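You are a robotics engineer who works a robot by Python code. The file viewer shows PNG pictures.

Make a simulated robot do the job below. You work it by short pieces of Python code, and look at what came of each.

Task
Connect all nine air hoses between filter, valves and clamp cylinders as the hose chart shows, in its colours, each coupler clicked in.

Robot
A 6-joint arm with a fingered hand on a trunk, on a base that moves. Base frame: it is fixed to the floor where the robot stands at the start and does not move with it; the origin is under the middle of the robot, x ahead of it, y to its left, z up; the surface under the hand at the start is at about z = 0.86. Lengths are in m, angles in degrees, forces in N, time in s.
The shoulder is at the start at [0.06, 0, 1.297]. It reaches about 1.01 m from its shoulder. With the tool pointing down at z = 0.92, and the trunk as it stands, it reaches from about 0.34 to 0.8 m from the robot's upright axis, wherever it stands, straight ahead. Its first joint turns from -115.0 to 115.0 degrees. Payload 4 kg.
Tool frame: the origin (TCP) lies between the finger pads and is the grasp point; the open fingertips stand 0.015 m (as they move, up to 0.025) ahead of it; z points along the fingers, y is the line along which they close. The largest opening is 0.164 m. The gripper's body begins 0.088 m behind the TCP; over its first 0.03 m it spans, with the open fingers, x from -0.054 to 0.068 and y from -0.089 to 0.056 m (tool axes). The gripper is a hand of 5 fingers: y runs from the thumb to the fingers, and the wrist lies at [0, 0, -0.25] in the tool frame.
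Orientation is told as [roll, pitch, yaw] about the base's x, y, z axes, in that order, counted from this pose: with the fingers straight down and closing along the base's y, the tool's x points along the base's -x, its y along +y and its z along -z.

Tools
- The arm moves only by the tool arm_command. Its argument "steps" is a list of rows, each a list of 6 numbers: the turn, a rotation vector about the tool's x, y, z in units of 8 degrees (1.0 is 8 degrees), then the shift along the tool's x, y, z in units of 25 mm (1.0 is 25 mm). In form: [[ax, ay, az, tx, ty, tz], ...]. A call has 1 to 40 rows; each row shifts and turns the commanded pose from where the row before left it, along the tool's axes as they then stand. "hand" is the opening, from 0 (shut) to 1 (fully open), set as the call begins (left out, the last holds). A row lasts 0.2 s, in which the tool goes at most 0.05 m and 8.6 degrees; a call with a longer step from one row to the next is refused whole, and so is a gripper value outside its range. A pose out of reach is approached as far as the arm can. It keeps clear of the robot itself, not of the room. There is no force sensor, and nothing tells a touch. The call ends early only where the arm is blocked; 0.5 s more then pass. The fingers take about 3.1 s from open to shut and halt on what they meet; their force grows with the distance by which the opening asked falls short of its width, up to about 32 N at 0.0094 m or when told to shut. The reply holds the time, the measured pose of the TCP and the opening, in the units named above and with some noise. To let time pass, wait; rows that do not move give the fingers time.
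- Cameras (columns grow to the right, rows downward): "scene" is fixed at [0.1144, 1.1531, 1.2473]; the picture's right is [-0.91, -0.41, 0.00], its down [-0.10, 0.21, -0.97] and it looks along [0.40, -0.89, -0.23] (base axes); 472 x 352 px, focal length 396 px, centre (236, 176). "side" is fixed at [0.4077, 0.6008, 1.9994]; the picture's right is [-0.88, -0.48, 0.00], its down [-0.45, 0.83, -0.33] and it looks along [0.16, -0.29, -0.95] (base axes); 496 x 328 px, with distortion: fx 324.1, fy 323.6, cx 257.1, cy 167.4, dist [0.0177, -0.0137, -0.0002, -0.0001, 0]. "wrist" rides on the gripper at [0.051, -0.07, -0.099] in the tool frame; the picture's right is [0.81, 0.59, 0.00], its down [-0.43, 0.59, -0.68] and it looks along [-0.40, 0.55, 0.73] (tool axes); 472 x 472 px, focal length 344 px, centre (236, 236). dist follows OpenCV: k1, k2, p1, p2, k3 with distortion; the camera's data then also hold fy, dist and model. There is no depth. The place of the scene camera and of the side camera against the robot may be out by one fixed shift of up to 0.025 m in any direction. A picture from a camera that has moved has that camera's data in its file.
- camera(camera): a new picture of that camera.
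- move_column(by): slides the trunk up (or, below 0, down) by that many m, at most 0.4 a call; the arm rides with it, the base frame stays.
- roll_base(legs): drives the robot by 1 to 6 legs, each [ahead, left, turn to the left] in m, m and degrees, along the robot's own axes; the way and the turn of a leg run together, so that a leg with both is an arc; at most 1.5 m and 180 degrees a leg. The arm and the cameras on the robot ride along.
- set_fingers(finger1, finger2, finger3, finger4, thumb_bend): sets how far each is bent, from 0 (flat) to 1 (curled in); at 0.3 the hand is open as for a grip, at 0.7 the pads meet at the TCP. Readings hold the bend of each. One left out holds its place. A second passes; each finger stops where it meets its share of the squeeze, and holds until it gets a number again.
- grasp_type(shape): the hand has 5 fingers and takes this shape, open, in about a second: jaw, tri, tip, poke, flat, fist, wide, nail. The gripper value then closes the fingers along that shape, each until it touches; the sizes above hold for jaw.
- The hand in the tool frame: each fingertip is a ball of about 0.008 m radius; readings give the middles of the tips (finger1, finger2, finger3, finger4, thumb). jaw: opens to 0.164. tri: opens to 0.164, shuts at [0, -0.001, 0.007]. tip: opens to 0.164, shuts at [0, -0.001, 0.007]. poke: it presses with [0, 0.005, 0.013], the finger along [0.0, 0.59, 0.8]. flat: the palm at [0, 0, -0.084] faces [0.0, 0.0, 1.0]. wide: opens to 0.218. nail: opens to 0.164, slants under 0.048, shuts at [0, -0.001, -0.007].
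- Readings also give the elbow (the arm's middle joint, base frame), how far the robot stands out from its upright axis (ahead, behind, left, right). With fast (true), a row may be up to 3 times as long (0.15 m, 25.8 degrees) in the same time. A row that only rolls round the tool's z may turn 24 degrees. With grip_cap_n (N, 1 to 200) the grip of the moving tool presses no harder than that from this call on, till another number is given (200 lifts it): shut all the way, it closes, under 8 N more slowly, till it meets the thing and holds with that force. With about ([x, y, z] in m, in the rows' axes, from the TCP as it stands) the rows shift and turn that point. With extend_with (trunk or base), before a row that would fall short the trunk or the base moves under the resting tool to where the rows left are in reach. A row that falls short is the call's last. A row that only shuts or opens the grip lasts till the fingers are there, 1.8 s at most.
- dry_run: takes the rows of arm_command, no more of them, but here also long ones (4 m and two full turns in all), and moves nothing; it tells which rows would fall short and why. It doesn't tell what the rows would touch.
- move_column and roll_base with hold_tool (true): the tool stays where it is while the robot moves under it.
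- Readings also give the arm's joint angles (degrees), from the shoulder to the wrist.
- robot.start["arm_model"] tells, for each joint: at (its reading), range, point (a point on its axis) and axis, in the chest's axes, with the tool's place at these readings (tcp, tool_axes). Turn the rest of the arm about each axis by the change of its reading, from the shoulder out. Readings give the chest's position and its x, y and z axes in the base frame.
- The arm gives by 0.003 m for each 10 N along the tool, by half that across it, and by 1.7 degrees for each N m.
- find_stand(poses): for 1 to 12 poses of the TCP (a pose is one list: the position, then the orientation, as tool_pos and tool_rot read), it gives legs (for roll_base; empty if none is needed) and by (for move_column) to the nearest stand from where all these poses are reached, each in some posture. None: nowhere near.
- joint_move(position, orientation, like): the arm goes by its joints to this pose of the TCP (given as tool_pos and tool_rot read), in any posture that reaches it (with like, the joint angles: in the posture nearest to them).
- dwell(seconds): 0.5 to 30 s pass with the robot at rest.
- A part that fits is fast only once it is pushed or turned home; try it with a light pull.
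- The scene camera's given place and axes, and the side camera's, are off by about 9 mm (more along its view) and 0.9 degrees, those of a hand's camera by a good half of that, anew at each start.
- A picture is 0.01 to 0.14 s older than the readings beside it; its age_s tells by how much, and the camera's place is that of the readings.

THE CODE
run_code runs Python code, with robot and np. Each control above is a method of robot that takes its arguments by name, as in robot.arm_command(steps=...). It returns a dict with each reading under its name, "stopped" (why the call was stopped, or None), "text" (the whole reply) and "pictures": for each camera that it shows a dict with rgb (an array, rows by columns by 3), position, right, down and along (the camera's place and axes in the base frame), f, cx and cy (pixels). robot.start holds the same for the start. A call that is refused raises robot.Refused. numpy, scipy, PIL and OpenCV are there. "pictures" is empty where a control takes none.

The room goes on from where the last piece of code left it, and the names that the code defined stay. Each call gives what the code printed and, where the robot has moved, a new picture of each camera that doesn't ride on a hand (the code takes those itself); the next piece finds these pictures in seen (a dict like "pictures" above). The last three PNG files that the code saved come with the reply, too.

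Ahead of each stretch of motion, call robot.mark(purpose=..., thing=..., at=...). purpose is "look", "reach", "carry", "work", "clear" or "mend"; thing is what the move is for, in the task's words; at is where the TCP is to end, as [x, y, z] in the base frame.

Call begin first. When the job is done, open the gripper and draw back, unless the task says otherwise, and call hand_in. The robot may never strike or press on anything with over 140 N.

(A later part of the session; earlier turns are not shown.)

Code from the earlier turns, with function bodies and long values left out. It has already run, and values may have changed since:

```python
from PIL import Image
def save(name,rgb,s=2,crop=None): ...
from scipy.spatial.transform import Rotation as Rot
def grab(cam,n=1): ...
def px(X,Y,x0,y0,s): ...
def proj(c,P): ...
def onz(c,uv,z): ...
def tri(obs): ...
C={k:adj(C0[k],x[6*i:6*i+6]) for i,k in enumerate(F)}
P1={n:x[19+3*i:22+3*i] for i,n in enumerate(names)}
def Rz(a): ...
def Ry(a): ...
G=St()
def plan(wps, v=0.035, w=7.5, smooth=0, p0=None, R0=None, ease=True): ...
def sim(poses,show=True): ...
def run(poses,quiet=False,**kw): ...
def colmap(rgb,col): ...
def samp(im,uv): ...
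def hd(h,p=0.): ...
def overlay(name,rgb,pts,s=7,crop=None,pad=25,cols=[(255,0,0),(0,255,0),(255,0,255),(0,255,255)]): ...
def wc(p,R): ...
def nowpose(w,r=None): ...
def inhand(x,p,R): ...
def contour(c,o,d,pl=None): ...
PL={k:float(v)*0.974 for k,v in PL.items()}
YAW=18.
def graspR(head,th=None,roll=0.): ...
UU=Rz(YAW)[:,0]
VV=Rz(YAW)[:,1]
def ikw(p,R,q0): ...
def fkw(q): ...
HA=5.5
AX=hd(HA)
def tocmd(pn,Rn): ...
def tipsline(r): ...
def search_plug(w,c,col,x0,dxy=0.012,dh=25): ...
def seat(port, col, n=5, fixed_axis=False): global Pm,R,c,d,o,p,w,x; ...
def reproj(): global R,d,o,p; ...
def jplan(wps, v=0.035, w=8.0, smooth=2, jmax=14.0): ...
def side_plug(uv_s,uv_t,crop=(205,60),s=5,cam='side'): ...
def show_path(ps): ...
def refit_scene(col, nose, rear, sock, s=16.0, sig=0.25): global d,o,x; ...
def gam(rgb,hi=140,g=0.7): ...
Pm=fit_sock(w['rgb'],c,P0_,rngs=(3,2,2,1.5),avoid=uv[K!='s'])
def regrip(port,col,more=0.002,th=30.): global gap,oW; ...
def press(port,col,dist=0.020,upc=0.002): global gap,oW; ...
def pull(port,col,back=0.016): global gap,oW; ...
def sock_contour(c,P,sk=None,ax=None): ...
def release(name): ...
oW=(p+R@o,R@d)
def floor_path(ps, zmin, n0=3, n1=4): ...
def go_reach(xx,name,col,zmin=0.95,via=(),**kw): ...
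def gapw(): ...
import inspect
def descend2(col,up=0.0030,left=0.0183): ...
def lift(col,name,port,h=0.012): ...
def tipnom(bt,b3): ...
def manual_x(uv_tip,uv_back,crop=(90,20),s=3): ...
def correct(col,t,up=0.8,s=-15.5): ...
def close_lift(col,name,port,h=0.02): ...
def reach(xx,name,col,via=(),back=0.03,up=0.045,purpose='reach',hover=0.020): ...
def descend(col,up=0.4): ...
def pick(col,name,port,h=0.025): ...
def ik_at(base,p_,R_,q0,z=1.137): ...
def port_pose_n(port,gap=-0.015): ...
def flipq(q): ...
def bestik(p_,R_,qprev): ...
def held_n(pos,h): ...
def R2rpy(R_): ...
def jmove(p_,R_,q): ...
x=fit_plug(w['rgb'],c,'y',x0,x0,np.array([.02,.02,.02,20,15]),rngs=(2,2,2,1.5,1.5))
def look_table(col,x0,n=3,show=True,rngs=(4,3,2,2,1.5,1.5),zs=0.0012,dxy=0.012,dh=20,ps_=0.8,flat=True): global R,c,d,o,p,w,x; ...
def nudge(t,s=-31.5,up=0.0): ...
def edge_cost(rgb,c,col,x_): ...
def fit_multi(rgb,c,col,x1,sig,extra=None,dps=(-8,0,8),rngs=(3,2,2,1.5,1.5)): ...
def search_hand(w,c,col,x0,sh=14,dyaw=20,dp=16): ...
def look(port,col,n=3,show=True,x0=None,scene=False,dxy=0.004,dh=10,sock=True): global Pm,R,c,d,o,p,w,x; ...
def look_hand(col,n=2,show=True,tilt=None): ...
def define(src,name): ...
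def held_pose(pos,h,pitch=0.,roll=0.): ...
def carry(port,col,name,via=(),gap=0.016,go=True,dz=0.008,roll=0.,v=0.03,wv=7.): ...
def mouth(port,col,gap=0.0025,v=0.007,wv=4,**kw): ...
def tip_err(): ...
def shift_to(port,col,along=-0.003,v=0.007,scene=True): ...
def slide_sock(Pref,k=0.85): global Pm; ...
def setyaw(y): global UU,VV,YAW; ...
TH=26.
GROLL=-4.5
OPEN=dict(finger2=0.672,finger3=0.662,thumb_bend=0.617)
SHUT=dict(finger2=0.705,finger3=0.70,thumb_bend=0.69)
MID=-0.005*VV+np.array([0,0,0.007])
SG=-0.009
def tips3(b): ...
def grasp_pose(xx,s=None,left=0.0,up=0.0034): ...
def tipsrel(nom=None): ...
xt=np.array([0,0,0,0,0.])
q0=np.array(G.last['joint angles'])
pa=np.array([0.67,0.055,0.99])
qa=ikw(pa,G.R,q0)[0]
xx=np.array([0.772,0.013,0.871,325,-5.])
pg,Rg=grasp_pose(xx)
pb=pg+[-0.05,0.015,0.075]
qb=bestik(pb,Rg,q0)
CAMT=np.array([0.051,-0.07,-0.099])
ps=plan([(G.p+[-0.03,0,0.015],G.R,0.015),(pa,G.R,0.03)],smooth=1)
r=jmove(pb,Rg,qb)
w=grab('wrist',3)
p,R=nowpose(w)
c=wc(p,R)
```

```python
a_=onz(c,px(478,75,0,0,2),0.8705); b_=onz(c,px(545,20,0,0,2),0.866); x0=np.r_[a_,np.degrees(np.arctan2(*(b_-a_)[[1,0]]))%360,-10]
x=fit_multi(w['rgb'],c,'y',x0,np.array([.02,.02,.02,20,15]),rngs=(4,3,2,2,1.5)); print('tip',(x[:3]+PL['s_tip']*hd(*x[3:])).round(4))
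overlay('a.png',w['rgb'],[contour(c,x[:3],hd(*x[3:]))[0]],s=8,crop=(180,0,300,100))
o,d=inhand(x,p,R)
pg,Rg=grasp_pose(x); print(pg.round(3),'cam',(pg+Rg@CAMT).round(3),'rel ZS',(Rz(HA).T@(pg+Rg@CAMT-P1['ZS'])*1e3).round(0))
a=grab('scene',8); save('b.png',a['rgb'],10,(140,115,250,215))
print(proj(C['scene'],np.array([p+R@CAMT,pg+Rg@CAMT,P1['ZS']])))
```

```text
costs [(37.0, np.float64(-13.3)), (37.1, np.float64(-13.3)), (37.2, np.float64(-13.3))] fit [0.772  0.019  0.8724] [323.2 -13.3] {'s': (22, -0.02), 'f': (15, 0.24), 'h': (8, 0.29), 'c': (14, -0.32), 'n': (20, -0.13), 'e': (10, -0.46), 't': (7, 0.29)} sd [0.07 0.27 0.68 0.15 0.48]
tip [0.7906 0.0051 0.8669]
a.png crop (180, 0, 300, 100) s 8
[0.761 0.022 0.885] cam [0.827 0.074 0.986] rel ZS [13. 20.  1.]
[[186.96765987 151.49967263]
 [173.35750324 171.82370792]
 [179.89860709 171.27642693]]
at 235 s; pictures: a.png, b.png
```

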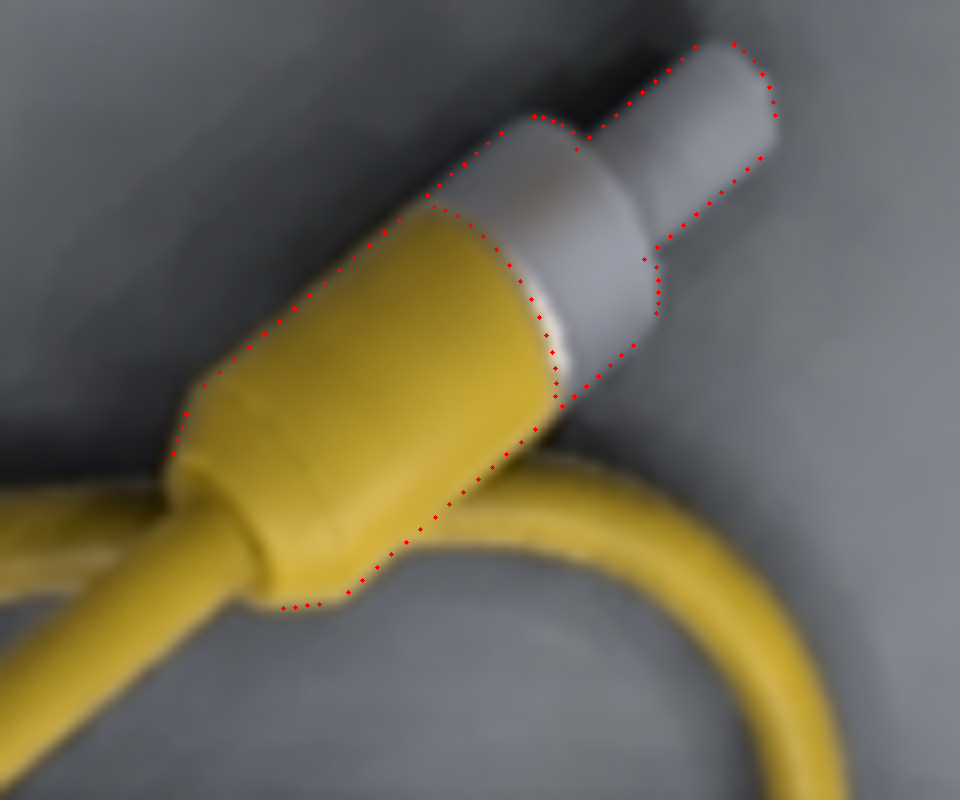

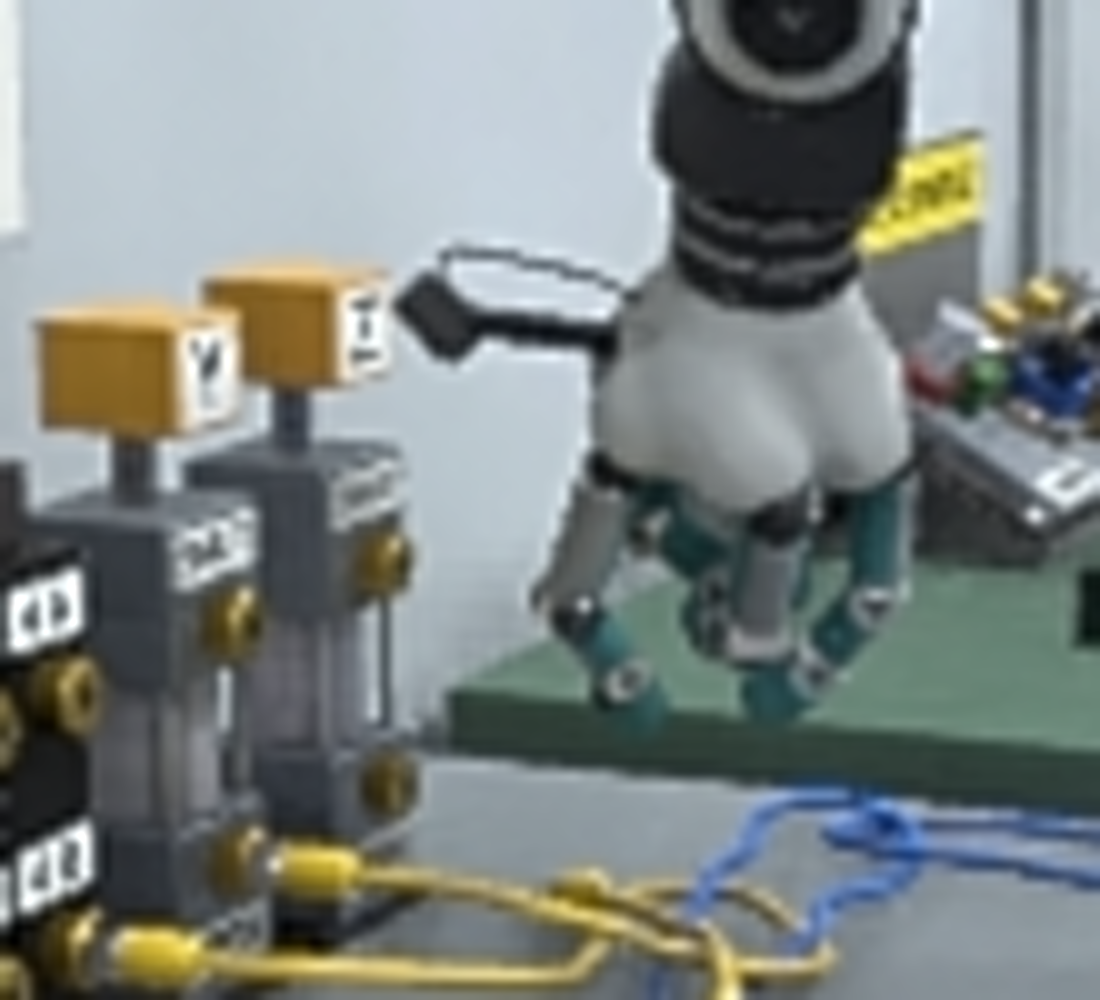

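```python
def mode(m):
    global OPEN,SHUT,MID,SG,TH,GROLL,GUP,MODE
    MODE=m
    if m=='hose':
        setyaw(18.); TH=35.; GROLL=0.; GUP=0.0
        OPEN=dict(finger2=0.61,finger3=0.662,thumb_bend=0.665); SHUT=dict(finger3=0.725,thumb_bend=0.715)
        MID=np.array([-0.0031,-0.0014,0.007]); SG=-0.0305
    else:
        setyaw(4.); TH=26.; GROLL=-4.5; GUP=0.0034
        OPEN=dict(finger2=0.672,finger3=0.662,thumb_bend=0.617); SHUT=dict(finger2=0.705,finger3=0.70,thumb_bend=0.69)
        MID=-0.005*VV+np.array([0,0,0.007]); SG=-0.009
mode('hose'); CAMB=np.array([0.0566,-0.0777,-0.109])
xs=x.copy(); xs[2]-=0.0015
pg,Rg=grasp_pose(xs,up=0.0)
for nme in ('ZS','YS'): print(nme,(Rz(HA).T@(pg+Rg@CAMB-P1[nme])*1e3).round(0),(Rz(HA).T@(pg+[0,0,0.02]+Rg@CAMB-P1[nme])*1e3).round(0))
print(bestik(pg,Rg,np.array(G.last['joint angles'])).round(0))
robot.mark(purpose='reach',thing='yellow hose coupler for Z OPEN',at=[float(v) for v in pg])
r=robot.set_fingers(thumb_bend=OPEN['thumb_bend']); G.last=r; tipsline(r)
ps=plan([(pg+[0,0,0.016]-hd(xs[3])*0.006,Rg,0.016)],w=6,smooth=1); sim(ps); r=run(ps); tipsline(r)
def look_free(col,x0,n=3):
    global w,p,R,c,x,o,d
    w=grab('wrist',n); p,R=nowpose(w); c=wc(p,R); x1=search_plug(w,c,col,x0,0.005,5)
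    x=fit_multi(w['rgb'],c,col,x1,np.array([.01,.01,.01,10,10]),dps=(-5,0,5)); o,d=inhand(x,p,R)
    print('tip z %.4f'%(x[2]+PL['s_tip']*np.sin(np.radians(x[4])))); print(tipsrel(OPEN).round(1))
    overlay('a.png',w['rgb'],[contour(c,x[:3],hd(*x[3:]))[0]],s=5,crop=(170,80,370,240))
look_free('y',xs)
```

```text
ZS [-17.  66.  13.] [-17.  66.  33.]
YS [-16. -33.  13.] [-16. -33.  33.]
[ -8.  47.   0.  83. -26.  37. 136.]
t 235.6 bend [1.0, 0.61, 0.66, 0.84, 0.66] f2 [15.5 21.6  5.8] f3 [-9.4 13.   7.1] th [ -0.2 -15.6   6.8] f3-th 30.0
rows 6 min [ -9.  38.   0.  84. -26.  38. 136.] max [ -9.  45.   0.  88. -25.  44. 145.] end [ -9.  45.   0.  84. -25.  38. 136.] err 0.0 maxstep 2.1
t 237.4 stopped None pos [0.7439, 0.0397, 0.9021] err mm [ 0.3 -0.1  0.4] deg [-0.3  0.1  0. ] q [-8.9, 44.9, 0.0, 84.1, -25.6, 38.2, 136.1]
t 237.4 bend [1.0, 0.61, 0.66, 0.84, 0.66] f2 [15.5 21.6  5.8] f3 [-9.4 13.   7.1] th [ -0.2 -15.6   6.8] f3-th 30.0
costs [(37.7, np.float64(-14.3)), (37.8, np.float64(-14.3)), (37.8, np.float64(-14.3))] fit [0.7725 0.0198 0.8728] [322.5 -14.3] {'s': (23, 0.0), 'f': (15, 0.33), 'h': (8, 0.22), 'c': (14, -0.34), 'n': (19, -0.08), 'e': (10, -0.26), 't': (7, 0.19)} sd [0.04 0.3  0.42 0.25 0.37]
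tip z 0.8668
[[-19.5 -15.8  26.6]
 [-41.1 -15.7  10.7]
 [-41.   13.5  10.9]]
a.png crop (170, 80, 370, 240) s 5
at 237 s; pictures: scene, side, a.png
```

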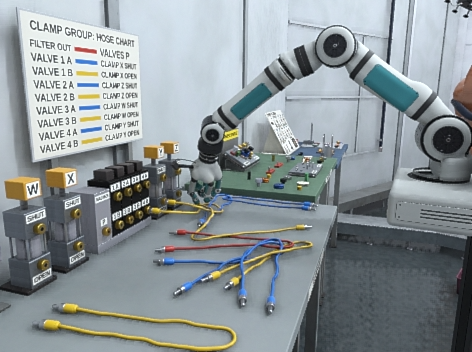

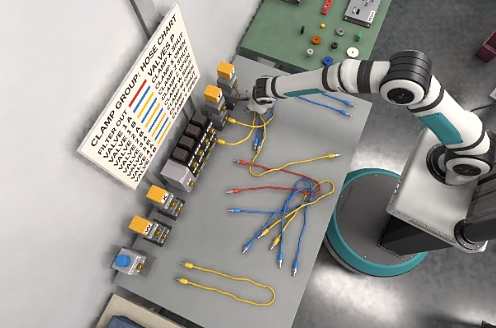

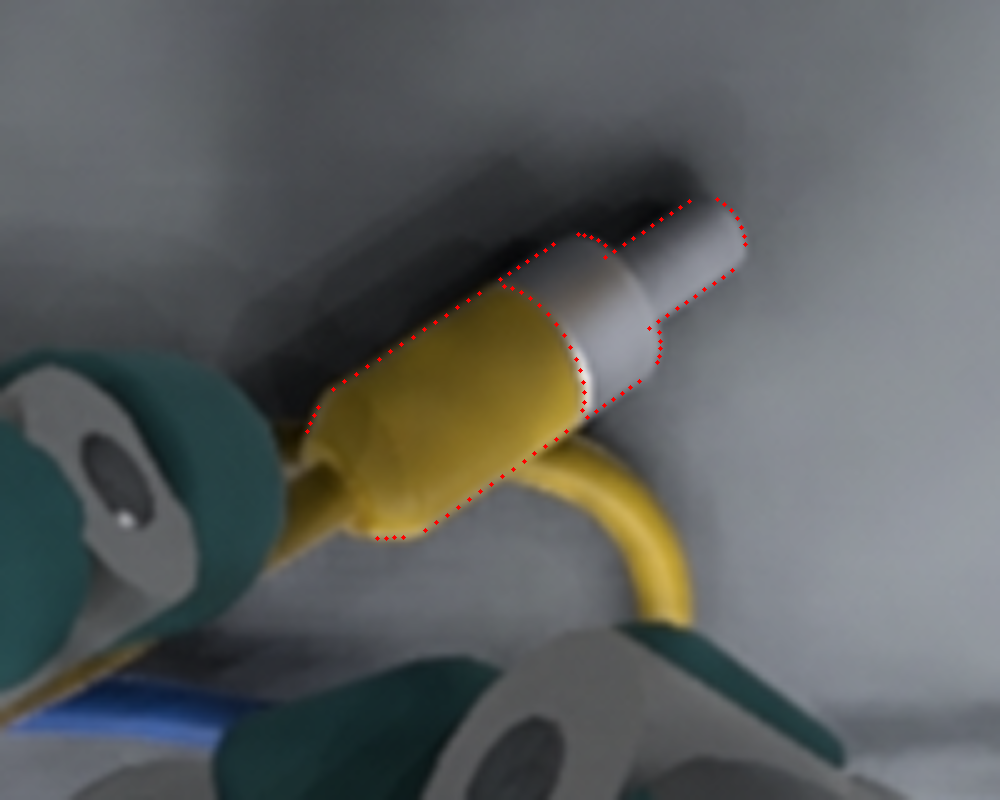

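```python
pg,Rg=tocmd(*grasp_pose(x,up=-0.0008))
r=run(plan([(pg+[0,0,0.006]-hd(x[3])*0.001,Rg,0.006),(pg,Rg,0.004)],w=5,smooth=1))
look_free('y',x); t=tipsrel(OPEN)[1:].mean(0); shutil_im=Image.open('a.png').copy(); shutil_im.save('b.png')
if abs(t[1])<2.5 and -3.5<t[2]<0.3 and abs(t[0]+32)<2.5:
    close_lift('y','yellow hose coupler to Z OPEN','ZO',h=0.02)
    SIGL=0.004; look_hand('y',tilt=32)
```

```text
t 238.6 stopped None pos [0.7494, 0.0366, 0.8872] err mm [0.5 0.2 0. ] deg [-0.1 -0.2  0.2] q [-8.2, 47.2, 0.0, 82.1, -23.9, 38.0, 134.9]
costs [(44.0, np.float64(-13.5)), (44.0, np.float64(-13.5)), (44.1, np.float64(-13.5))] fit [0.7719 0.0196 0.8725] [322.7 -13.5] {'s': (23, 0.02), 'f': (15, 0.08), 'h': (6, 0.9), 'c': (14, -0.35), 'n': (19, -0.05), 'e': (10, -0.04), 't': (7, 0.09)} sd [0.04 0.31 0.42 0.24 0.33]
tip z 0.8669
[[ -9.4 -15.   13.2]
 [-31.6 -14.5  -2. ]
 [-31.1  14.7  -1.5]]
a.png crop (170, 80, 370, 240) s 5
t 240.0 bend [1.0, 0.61, 0.69, 0.84, 0.7] f2 [15.5 21.6  5.8] f3 [-6.6  8.1  6.2] th [  0.6 -10.5   7.8] f3-th 20.0
t 241.3 bend [1.0, 0.61, 0.69, 0.84, 0.7] f2 [15.5 21.6  5.8] f3 [-6.6  8.1  6.2] th [  0.6 -10.5   7.8] f3-th 20.0
costs [(64.1, np.float64(-16.4)), (64.1, np.float64(-16.4)), (64.2, np.float64(-16.4))] fit [0.7694 0.0151 0.8887] [-42.2 -16.4] {'s': (17, 0.09), 'f': (15, -0.03), 'h': (1, -0.18), 'c': (13, -0.34), 'n': (18, 0.07), 'e': (10, -0.08), 't': (6, -0.0)} sd [0.07 0.49 0.63 0.35 0.38]
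inhand [19.4 10.7 26. ] tilt 37.1 yaw -4.8
f2 s -11.4 left -12.5 up 15.9 (20.3); f3 s -31.7 left -8.2 up 0.4 (8.2); th s -31.5 left 11.8 up -0.2 (11.8);
at 242 s; pictures: scene, side, b.png, a.png
```

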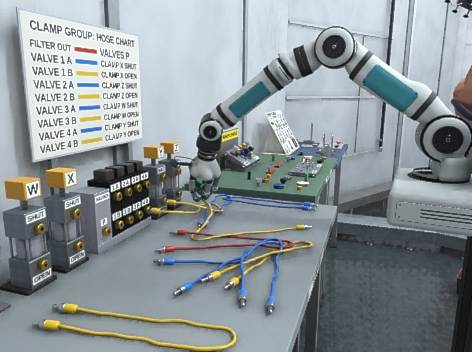

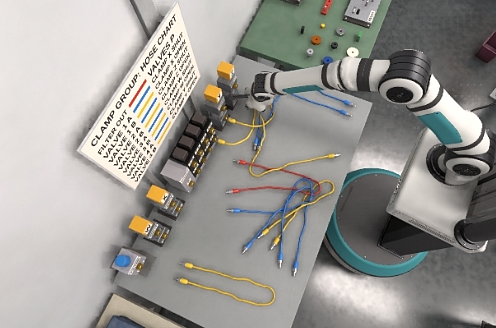

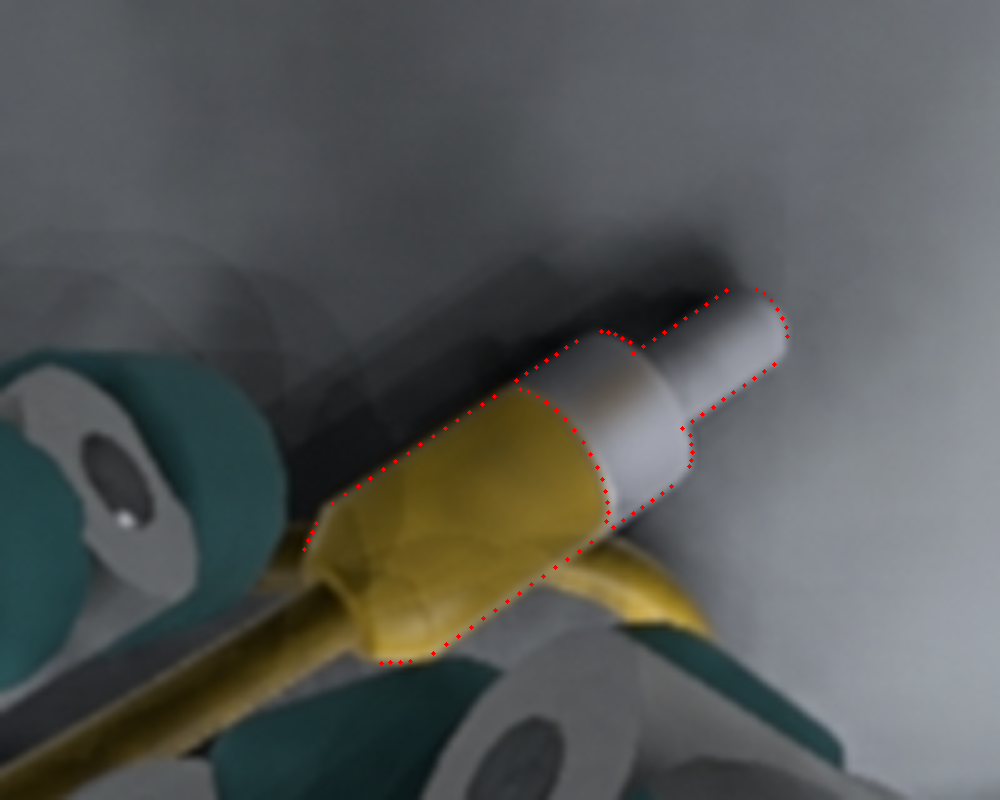

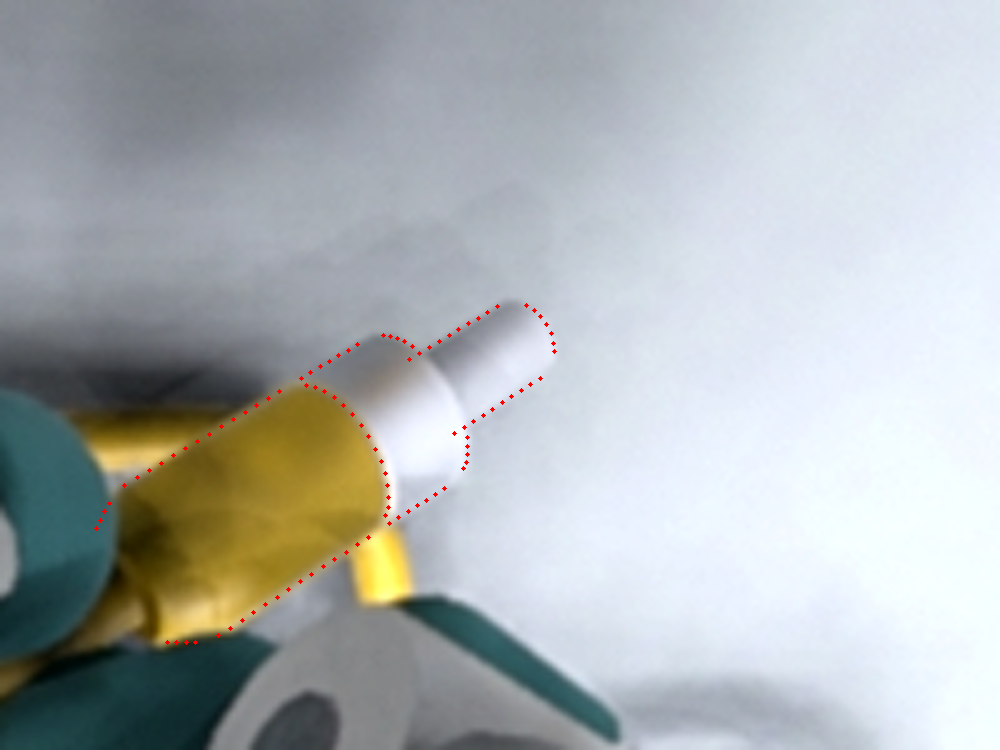

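```python
ps=carry('ZO','y','yellow hose coupler to Z OPEN',via=[],gap=0.014,roll=0,v=0.015,wv=6,dz=0.004)
```

```text
rows 15 qmin [ -8.  35.  82. -21.   6.  14.] qmax [ -2.  45. 105.  53.  39. 132.]  zmin 0.899 zmax 0.922
[[  0.747   0.039   0.906 -36.444]
 [  0.736   0.068   0.899 -24.201]
 [  0.732   0.088   0.905 -11.009]
 [  0.733   0.072   0.919   1.681]
 [  0.737   0.046   0.921  10.024]]
t 245.1 stopped None pos [0.7441, 0.047, 0.919] err mm [-1.3  0.3 -0.3] deg [ 0.   0.1 -0.1] q [-2.1, 36.3, 0.0, 102.3, 44.9, 6.8, 21.1]
t 245.1 bend [1.0, 0.61, 0.69, 0.84, 0.7] f2 [15.5 21.6  5.8] f3 [-5.4  8.3  7. ] th [  0.6 -10.5   7.8] f3-th 19.8
costs [(83.9, np.float64(10.9)), (94.4, np.float64(-9.1)), (104.3, np.float64(1.2))] fit [0.781  0.0407 0.9098] [-4.3 10.7] {'s': (17, 0.13), 'f': (15, -0.04), 'h': (3, -0.15), 'c': (10, -0.35), 'n': (18, 0.01), 'e': (10, 0.84), 't': (2, -0.42)} sd [0.66 0.51 0.74 0.42 0.8 ]
inhand [16.8 19.6 27.8] tilt 25.8 yaw -14.1
f2 s -9.2 left -4.6 up 19.5 (20.1); f3 s -31.2 left -3.8 up 8.0 (8.9); th s -35.7 left 15.4 up 7.3 (17.0); 
sock [0.8157 0.0508 0.9094] d [ 0.5  0.  -0.6] {'o': (11, -0.2), 'r': (14, 0.06), 'd': (24, 0.34)} sd [0.31 0.16 0.25]
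  vs map [-0.2 -1.2 -0.6]
tip-sock along,left,up mm [-12.3 -10.7   4.8] yaw -9.8 pitch 10.7
at 245 s; pictures: scene, side, a.png
```

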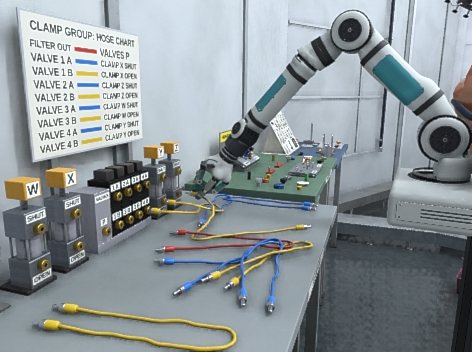

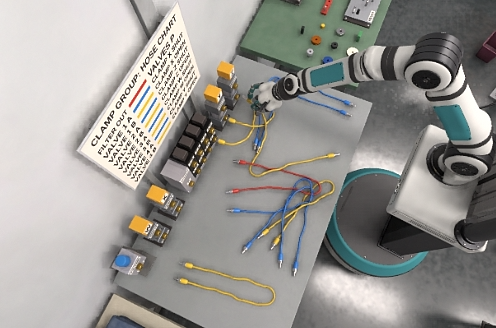

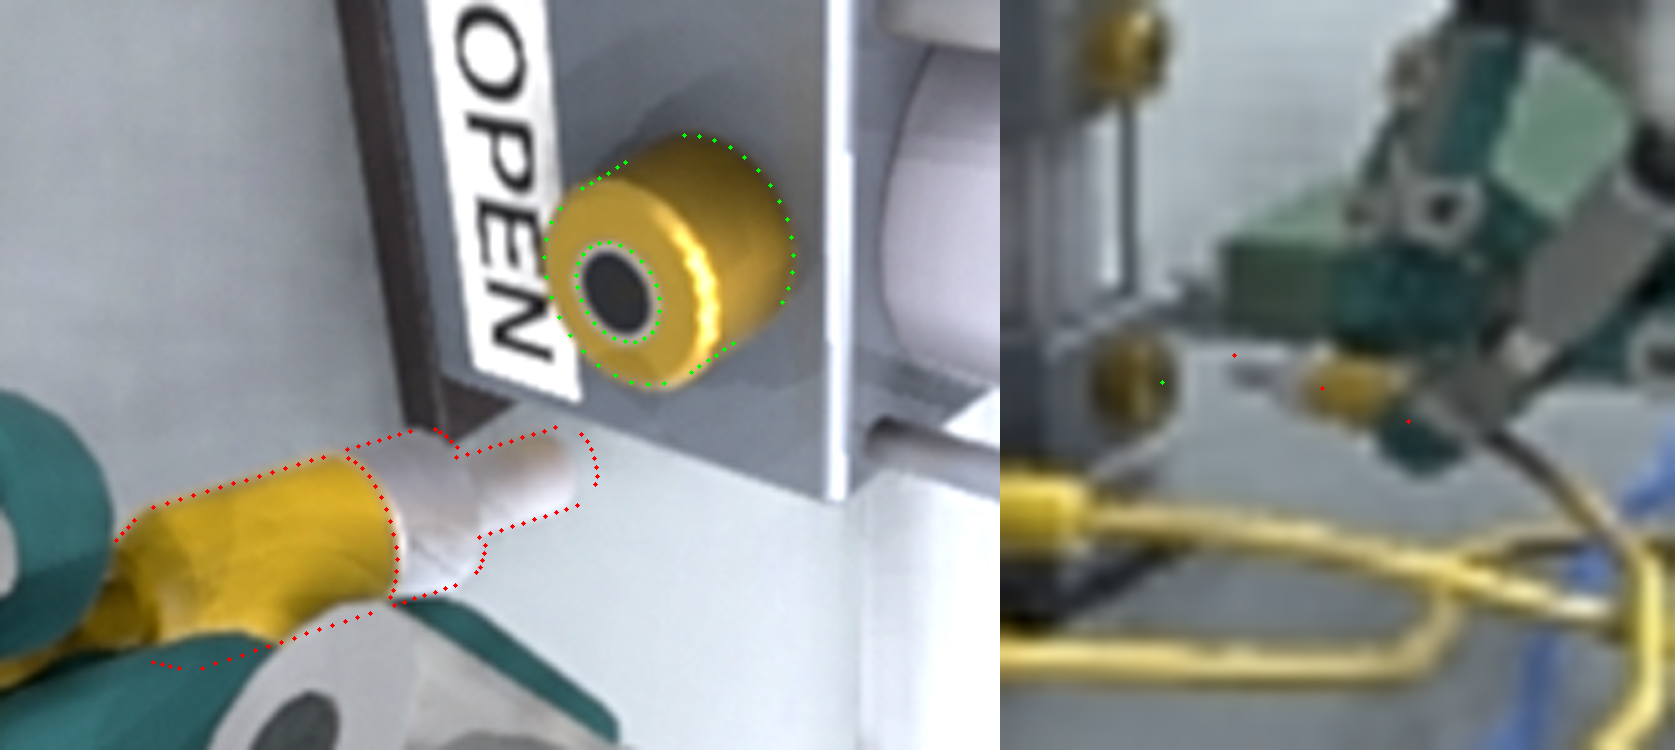

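```python
SIGL=0.0008
src=inspect.getsource(look).replace("np.array([.01,.01,.01,15,15]),extra=extra)","np.array([.01,.01,.01,15,15]),extra=extra,dps=(-12,-6,0,6,12))"); define(src,'look')
x0=x.copy(); x0[4]-=8; x0[3]-=5
look('ZO','y',x0=x0,dxy=0.004,dh=8,scene=True); print((tip_err()*1e3).round(1))
```

```text
costs [(70.6, np.float64(2.7)), (70.7, np.float64(2.7)), (97.1, np.float64(-6.2)), (97.5, np.float64(-6.3)), (98.3, np.float64(-6.4))] fit [0.7774 0.0429 0.9129] [-8.3  2.7] {'s': (14, 0.06), 'f': (14, -0.08), 'h': (3, 0.06), 'c': (10, -0.16), 'n': (16, 0.1), 'e': (9, 0.05), 't': (6, -0.0)} sd [0.5  0.39 0.58 0.23 0.43]
inhand [17.  16.8 23.4] tilt 33.9 yaw -18.3
f2 s -7.7 left -7.8 up 14.7 (16.6); f3 s -27.9 left -8.0 up 0.3 (8.0); th s -33.8 left 10.8 up -0.4 (10.8); 
sock [0.8159 0.0507 0.9092] d [ 0.7 -0.1 -0.7] {'o': (11, -0.11), 'r': (14, 0.06), 'd': (24, 0.35)} sd [0.3  0.16 0.24]
  vs map [ 0.  -1.4 -0.7]
tip-sock along,left,up mm [-15.9  -9.7   4.8] yaw -13.8 pitch 2.7
[-15.8  -9.2   4.7]
at 245 s; pictures: a.png
```

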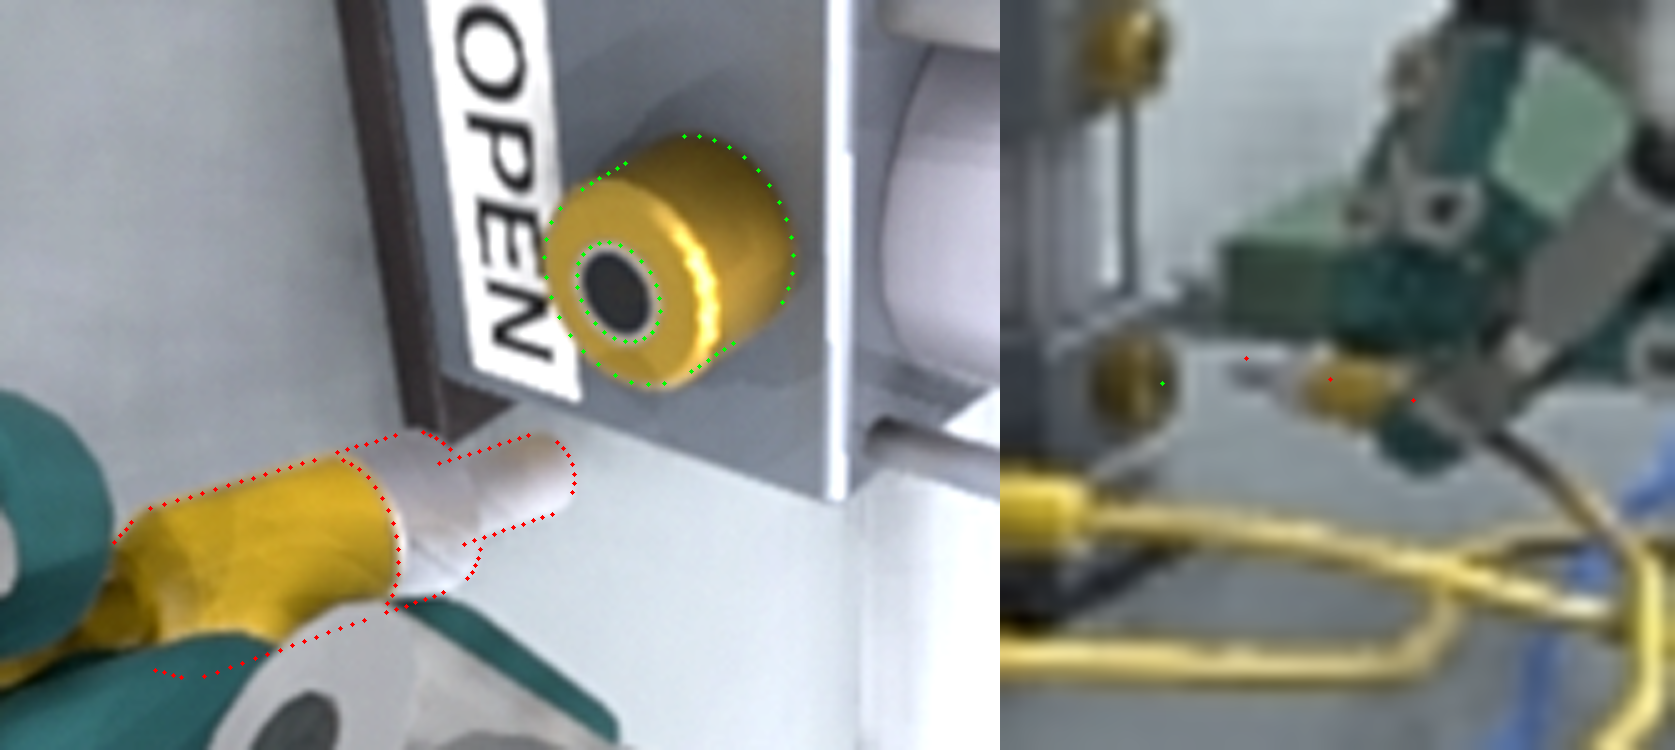

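```python
def scene_rows(a,col,x_,Pm_):
    # row offsets (seen minus predicted) of the sleeve's colour blob and of the brass socket in the scene picture
    cs=C['scene']; f=a['rgb'].astype(np.float32); cm=np.maximum(colmap(a['rgb'],col),0); dd=hd(*x_[3:])
    u=proj(cs,x_[:3]+np.outer(np.linspace(-0.013,-0.001,5),dd)); rad=cs['f']*0.0073/((x_[:3]-cs['t'])@cs['R'][:,2])
    t=np.arange(-rad-2.2,rad+2.21,0.25); off=0.
    for it in range(4):
        pr=samp(cm,u[:,None]+np.stack([0*t,t+off],1)[None]).mean(0); pr=np.clip(pr-0.15*pr.max(),0,0.55*pr.max()); off+=(pr*t).sum()/(pr.sum()+1e-9)
    return off,pr.max(),rad
a=grab('scene',10)
print('held',scene_rows(a,'y',x,Pm))
for k in ('YO','B4'): print(k,scene_rows(a,'y',np.r_[P1[k]-AX*0.0098,HA,0],P1[k]))
SIGL=0.003; look('ZO','y',x0=x,dxy=0,scene=True); print((tip_err()*1e3).round(1)); print('held',scene_rows(a,'y',x,Pm))
```

```text
held (np.float64(0.1461351865327979), np.float32(37.616573), np.float64(2.224902537871791))
YO (np.float64(-0.016219391320146014), np.float32(68.355034), np.float64(2.3838521650936415))
B4 (np.float64(-0.33791899398000486), np.float32(72.62036), np.float64(2.569622481909858))
costs [(70.1, np.float64(3.5)), (70.1, np.float64(3.5)), (70.5, np.float64(3.5)), (70.5, np.float64(3.5)), (70.8, np.float64(3.4))] fit [0.7785 0.042  0.9116] [-8.   3.5] {'s': (14, 0.03), 'f': (14, -0.1), 'h': (3, -0.12), 'c': (12, -0.15), 'n': (16, -0.01), 'e': (10, -0.2), 't': (6, 0.18)} sd [0.8  0.62 0.91 0.26 0.6 ]
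inhand [16.7 17.8 25. ] tilt 33.0 yaw -18.0
f2 s -8.7 left -7.0 up 16.1 (17.6); f3 s -29.1 left -7.1 up 2.0 (7.4); th s -34.9 left 11.7 up 1.3 (11.8); 
sock [0.8159 0.0507 0.9092] d [ 0.7 -0.1 -0.7] {'o': (11, -0.1), 'r': (14, 0.05), 'd': (24, 0.39)} sd [0.3  0.16 0.25]
  vs map [ 0.  -1.4 -0.7]
tip-sock along,left,up mm [-14.8 -10.6   3.9] yaw -13.5 pitch 3.5
[-14.8 -10.1   3.8]
held (np.float64(-0.15712949206079221), np.float32(37.77839), np.float64(2.2223410660326475))
at 245 s; pictures: a.png
```

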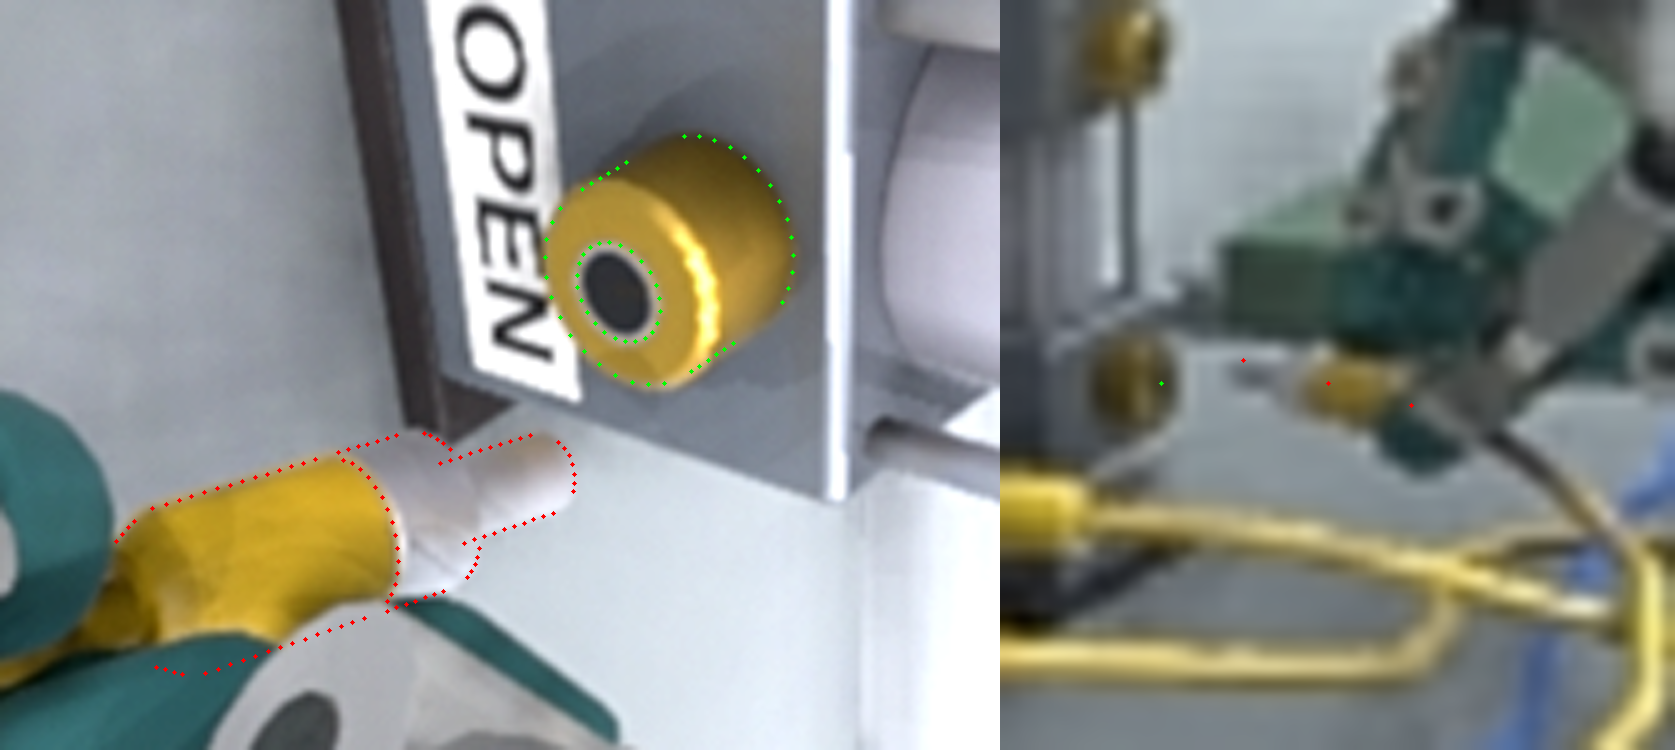

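```python
def approach(port,col,along=-0.004,dyaw=0.,dpitch=0.,follow=0.7,v=0.007,scene=True):
    # turn the hand about the pinch (the coupler follows in part) and put the predicted tip before the hole
    M=p+R@MID; dd=hd(*x[3:]); q=x[:3]+(PL['s_tip']-0.002)*dd
    def rot(k): return Rz(dyaw*k)@Rot.from_rotvec(-np.cross([0,0,1.],hd(x[3]))*np.radians(dpitch*k)).as_matrix()
    Mn=Pm+AX*(along-0.002)-rot(follow)@(q-M); Rn=rot(1)@R; pn,Rc=tocmd(Mn-Rn@MID,Rn)
    wps=[(pn,Rc)]
    if np.linalg.norm(pn-G.p)>0.008: wps=[(pn-AX*0.003,Rc)]+wps
    ps=plan(wps,v=v,w=4,smooth=0.7); Q,e=sim(ps); assert np.abs(Q[:,4]).max()<165 and e<0.1 and np.abs(Q[:,6]).max()<172
    r=run(ps); tipsline(r); Pref=Pm.copy()
    x0=np.r_[Mn+rot(follow)@(x[:3]-M),x[3]+dyaw*follow,x[4]+dpitch*follow]
    look(port,col,x0=x0,dxy=0.004,dh=10,scene=scene and port!='F'); slide_sock(Pref); print('entry err',(tip_err()*1e3).round(1))
approach('ZO','y',along=-0.005,dyaw=10,dpitch=-2)
```

```text
rows 4 min [-2. 37.  0. 97. 49.  9.  7.] max [  0.  39.   0. 101.  50.  16.  15.] end [ 0. 39.  0. 97. 49. 16.  8.] err 0.0 maxstep 6.0
t 246.2 stopped None pos [0.7541, 0.0507, 0.9167] err mm [ 0.3 -0.1 -0.3] deg [ 0.  -0.2 -0.2] q [0.1, 38.7, 0.0, 97.7, 49.5, 15.6, 7.4]
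t 246.2 bend [1.0, 0.61, 0.69, 0.84, 0.7] f2 [15.5 21.6  5.8] f3 [-5.4  8.3  7. ] th [  0.6 -10.5   7.8] f3-th 19.8
costs [(70.3, np.float64(2.2)), (70.7, np.float64(2.2)), (90.0, np.float64(-2.3)), (90.1, np.float64(-2.3)), (90.2, np.float64(-2.3))] fit [0.7884 0.0507 0.9076] [0.9 2.2] {'s': (14, 0.03), 'f': (13, -0.08), 'h': (3, 0.13), 'c': (11, -0.55), 'n': (18, -0.12), 'e': (10, 0.13), 't': (7, -0.06)} sd [0.82 0.45 0.89 0.21 0.52]
inhand [16.2 18.5 25.4] tilt 32.5 yaw -19.0
f2 s -8.7 left -6.3 up 16.7 (17.9); f3 s -29.2 left -6.9 up 2.8 (7.4); th s -35.3 left 11.9 up 2.1 (12.1); 
sock [0.8166 0.0503 0.9088] d [ 1.2 -0.8 -1.1] {'o': (12, -0.46), 'r': (8, 0.11), 'd': (17, 0.28)} sd [0.36 0.17 0.28]
  vs map [ 0.7 -1.7 -1.1]
tip-sock along,left,up mm [-4.2  1.1 -0.3] yaw -4.6 pitch 2.2
entry err [-3.8  1.  -0.8]
at 246 s; pictures: scene, side, a.png
```

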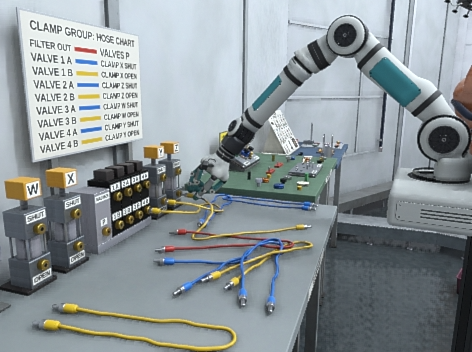

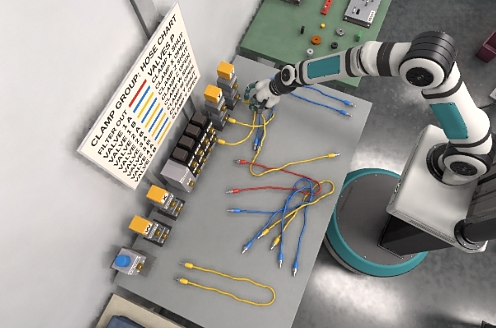

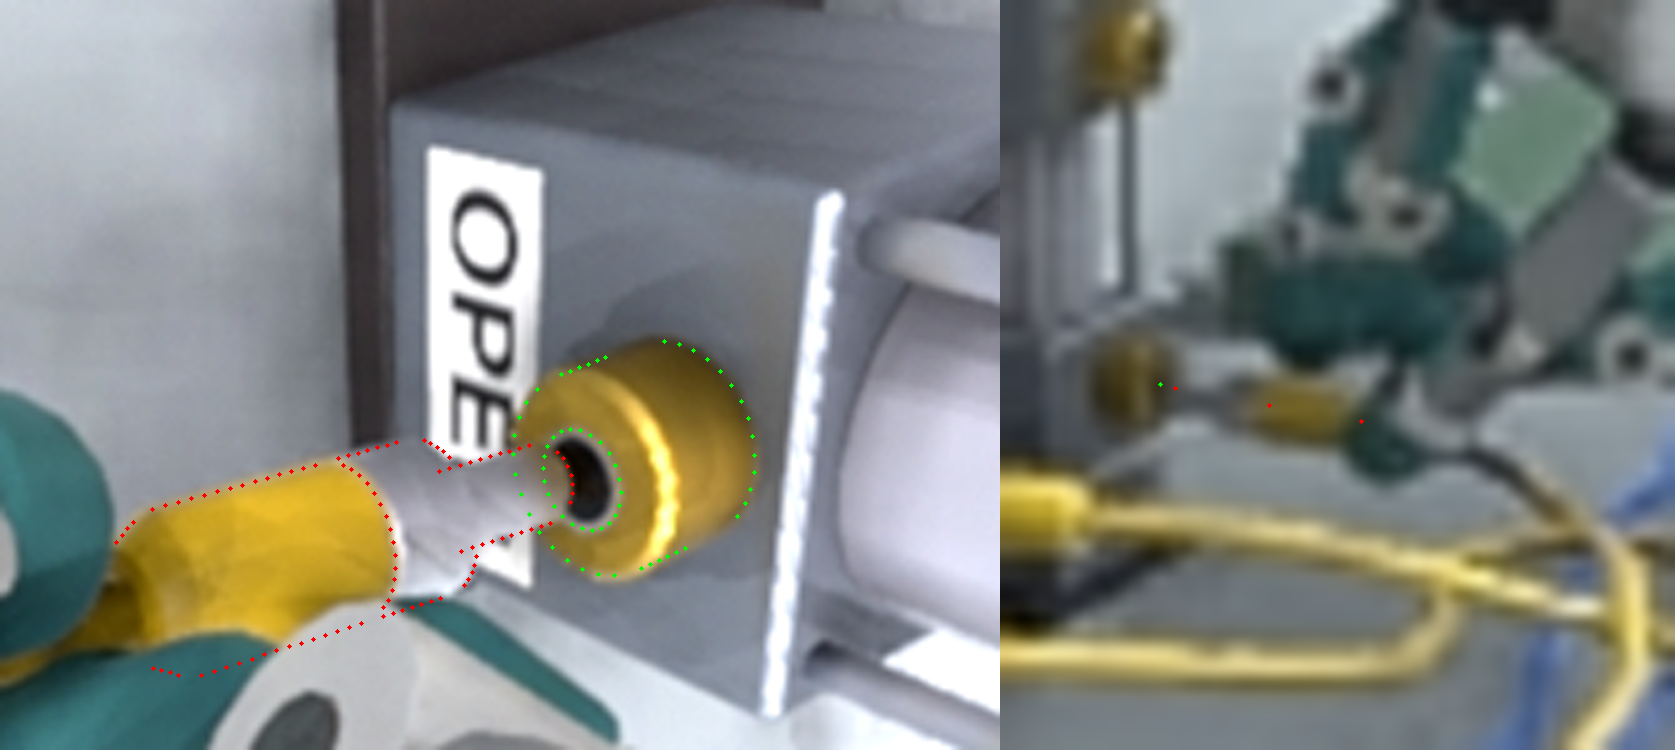

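```python
def feed(port,col,name,depth=0.008,first=0.003):
    global oW
    e=tip_err(); A=Rz(HA); M=p+R@MID; L=(x[:3]+PL['s_tip']*hd(*x[3:])-M)@hd(*x[3:])
    p1=G.p+A@(np.array([-0.0015,0,0])-e) if e[0]<-0.002 else G.p+A@np.r_[0,-e[1:]]
    p2=G.p+A@(np.array([first,0,0])-e)
    # end: the coupler's rear on the socket's axis
    rear=x[:3]+PL['s_rear']*hd(*x[3:]); p3=G.p+(Pm+AX*(depth-PL['s_tip']+PL['s_rear'])-rear)
    robot.mark(purpose='work',thing=name,at=[float(v) for v in p3+AX*0.007])
    r=run(plan([(p1,G.R),(p2,G.R),(p3,G.R)],v=0.003,smooth=0.5)); tipsline(r)
    oW=(Pm+AX*(depth-PL['s_tip']),AX); reproj()
    return seat(port,col)
gap,im=feed('ZO','y','push yellow hose coupler into Z OPEN')
```

```text
t 247.9 stopped None pos [0.7642, 0.0472, 0.9168] err mm [-1.6 -0.1 -2.7] deg [ 0.   0.2 -0.2] q [0.4, 39.9, 0.0, 95.2, 45.8, 16.9, 11.0]
t 247.9 bend [1.0, 0.61, 0.7, 0.84, 0.7] f2 [15.5 21.6  5.8] f3 [-5.   5.7  6.4] th [ -0.4 -11.2   7.1] f3-th 17.5
SEAT ZO collar gap 10.7 mm yaw -2.7 pitch 2.6 sock in tool [29.3 26.7 36. ] plug in tool [16.5 15.8 25.5] n 49
f2 s -7.6 left -8.5 up 17.2 (19.2); f3 s -29.7 left -6.0 up 3.8 (7.1); th s -35.1 left 10.6 up 2.8 (10.9);
at 248 s; pictures: scene, side, a.png
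```

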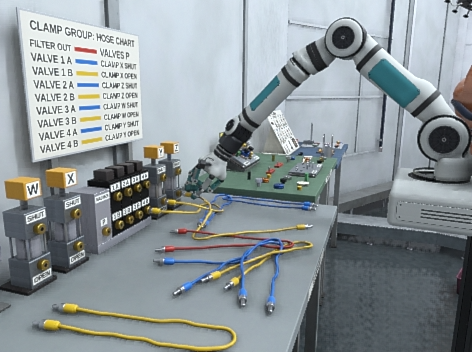

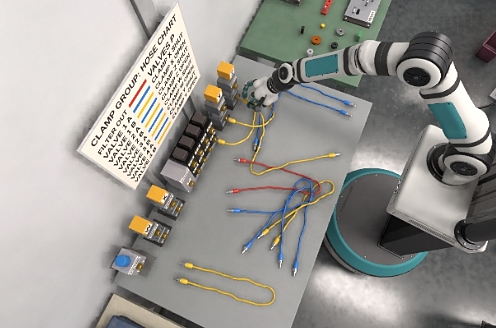

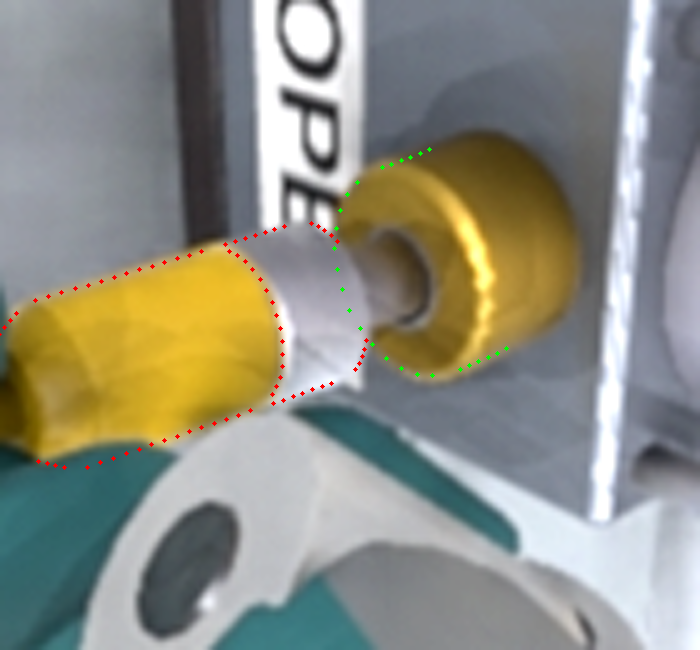

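```python
oW=(p+R@o+AX*0.004,R@d)
r=run(plan([(G.p+AX*0.005+[0,0,-0.0008],G.R)],v=0.0025,smooth=0.5)); tipsline(r)
reproj(); gap,im=seat('ZO','y')
```

```text
t 248.7 stopped None pos [0.7677, 0.0478, 0.9189] err mm [-3.  -0.   0.2] deg [ 0.   0.2 -0.2] q [0.4, 40.4, 0.0, 94.3, 44.7, 17.1, 12.1]
t 248.7 bend [1.0, 0.61, 0.7, 0.84, 0.7] f2 [15.5 21.6  5.8] f3 [-5.   5.7  6.4] th [ -0.4 -11.2   7.1] f3-th 17.5
SEAT ZO collar gap 7.7 mm yaw -3.0 pitch 1.4 sock in tool [27.  25.  34.7] plug in tool [16.7 15.4 25.3] n 52
f2 s -7.7 left -8.9 up 16.8 (19.0); f3 s -29.5 left -6.6 up 3.0 (7.2); th s -35.1 left 10.0 up 1.9 (10.2);
at 249 s; pictures: scene, side, a.png
```

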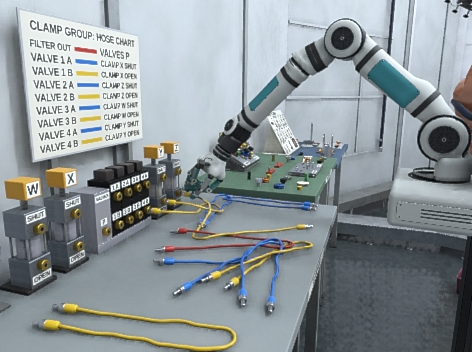

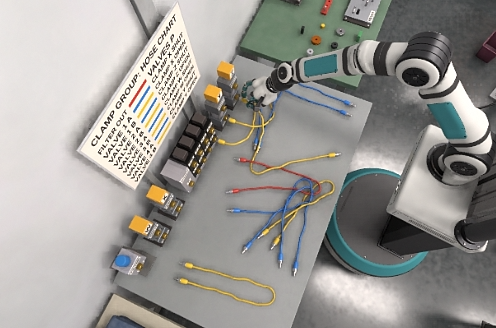

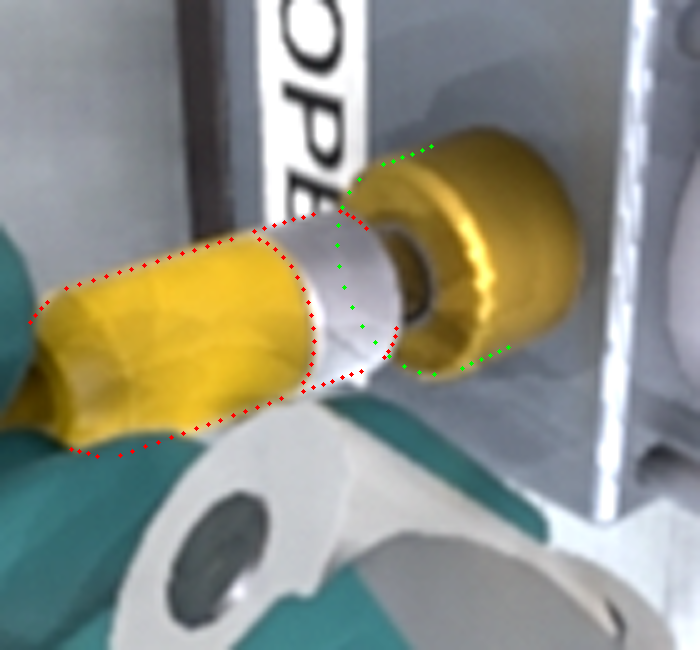

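```python
def press(port,col,dist=0.015,upc=0.0,dyaw=0.):
    global oW,gap
    M=G.p+G.R@MID; Rn=Rz(dyaw)@G.R; pn=M-Rn@MID
    wps=[(pn+AX*dist*0.2,Rn),(pn+AX*dist+[0,0,upc],Rn)]
    r=run(plan(wps,v=0.003,w=4,smooth=0.5)); tipsline(r)
    oW=(Pm-AX*(PL['s_col']+0.002),AX); reproj(); gap,im=seat(port,col); return im
im=press('ZO','y',dist=0.0135,dyaw=-8)
```

```text
t 250.3 stopped None pos [0.7757, 0.0482, 0.9174] err mm [-8.4 -1.1 -1.3] deg [-0.   0.7 -0. ] q [-1.5, 41.3, 0.0, 92.7, 28.3, 14.0, 36.2]
t 250.3 bend [1.0, 0.61, 0.71, 0.84, 0.7] f2 [15.5 21.6  5.8] f3 [-4.3  5.9  5. ] th [ -0.6 -10.    7.4] f3-th 16.5
SEAT ZO collar gap 1.1 mm yaw -2.0 pitch 1.8 sock in tool [24.6 15.3 28.2] plug in tool [17.9 10.5 22. ] n 51
f2 s -5.9 left -12.3 up 14.3 (18.9); f3 s -27.5 left -6.6 up 2.4 (7.1); th s -29.8 left 9.5 up -0.4 (9.5);
at 251 s; pictures: scene, side, a.png
```

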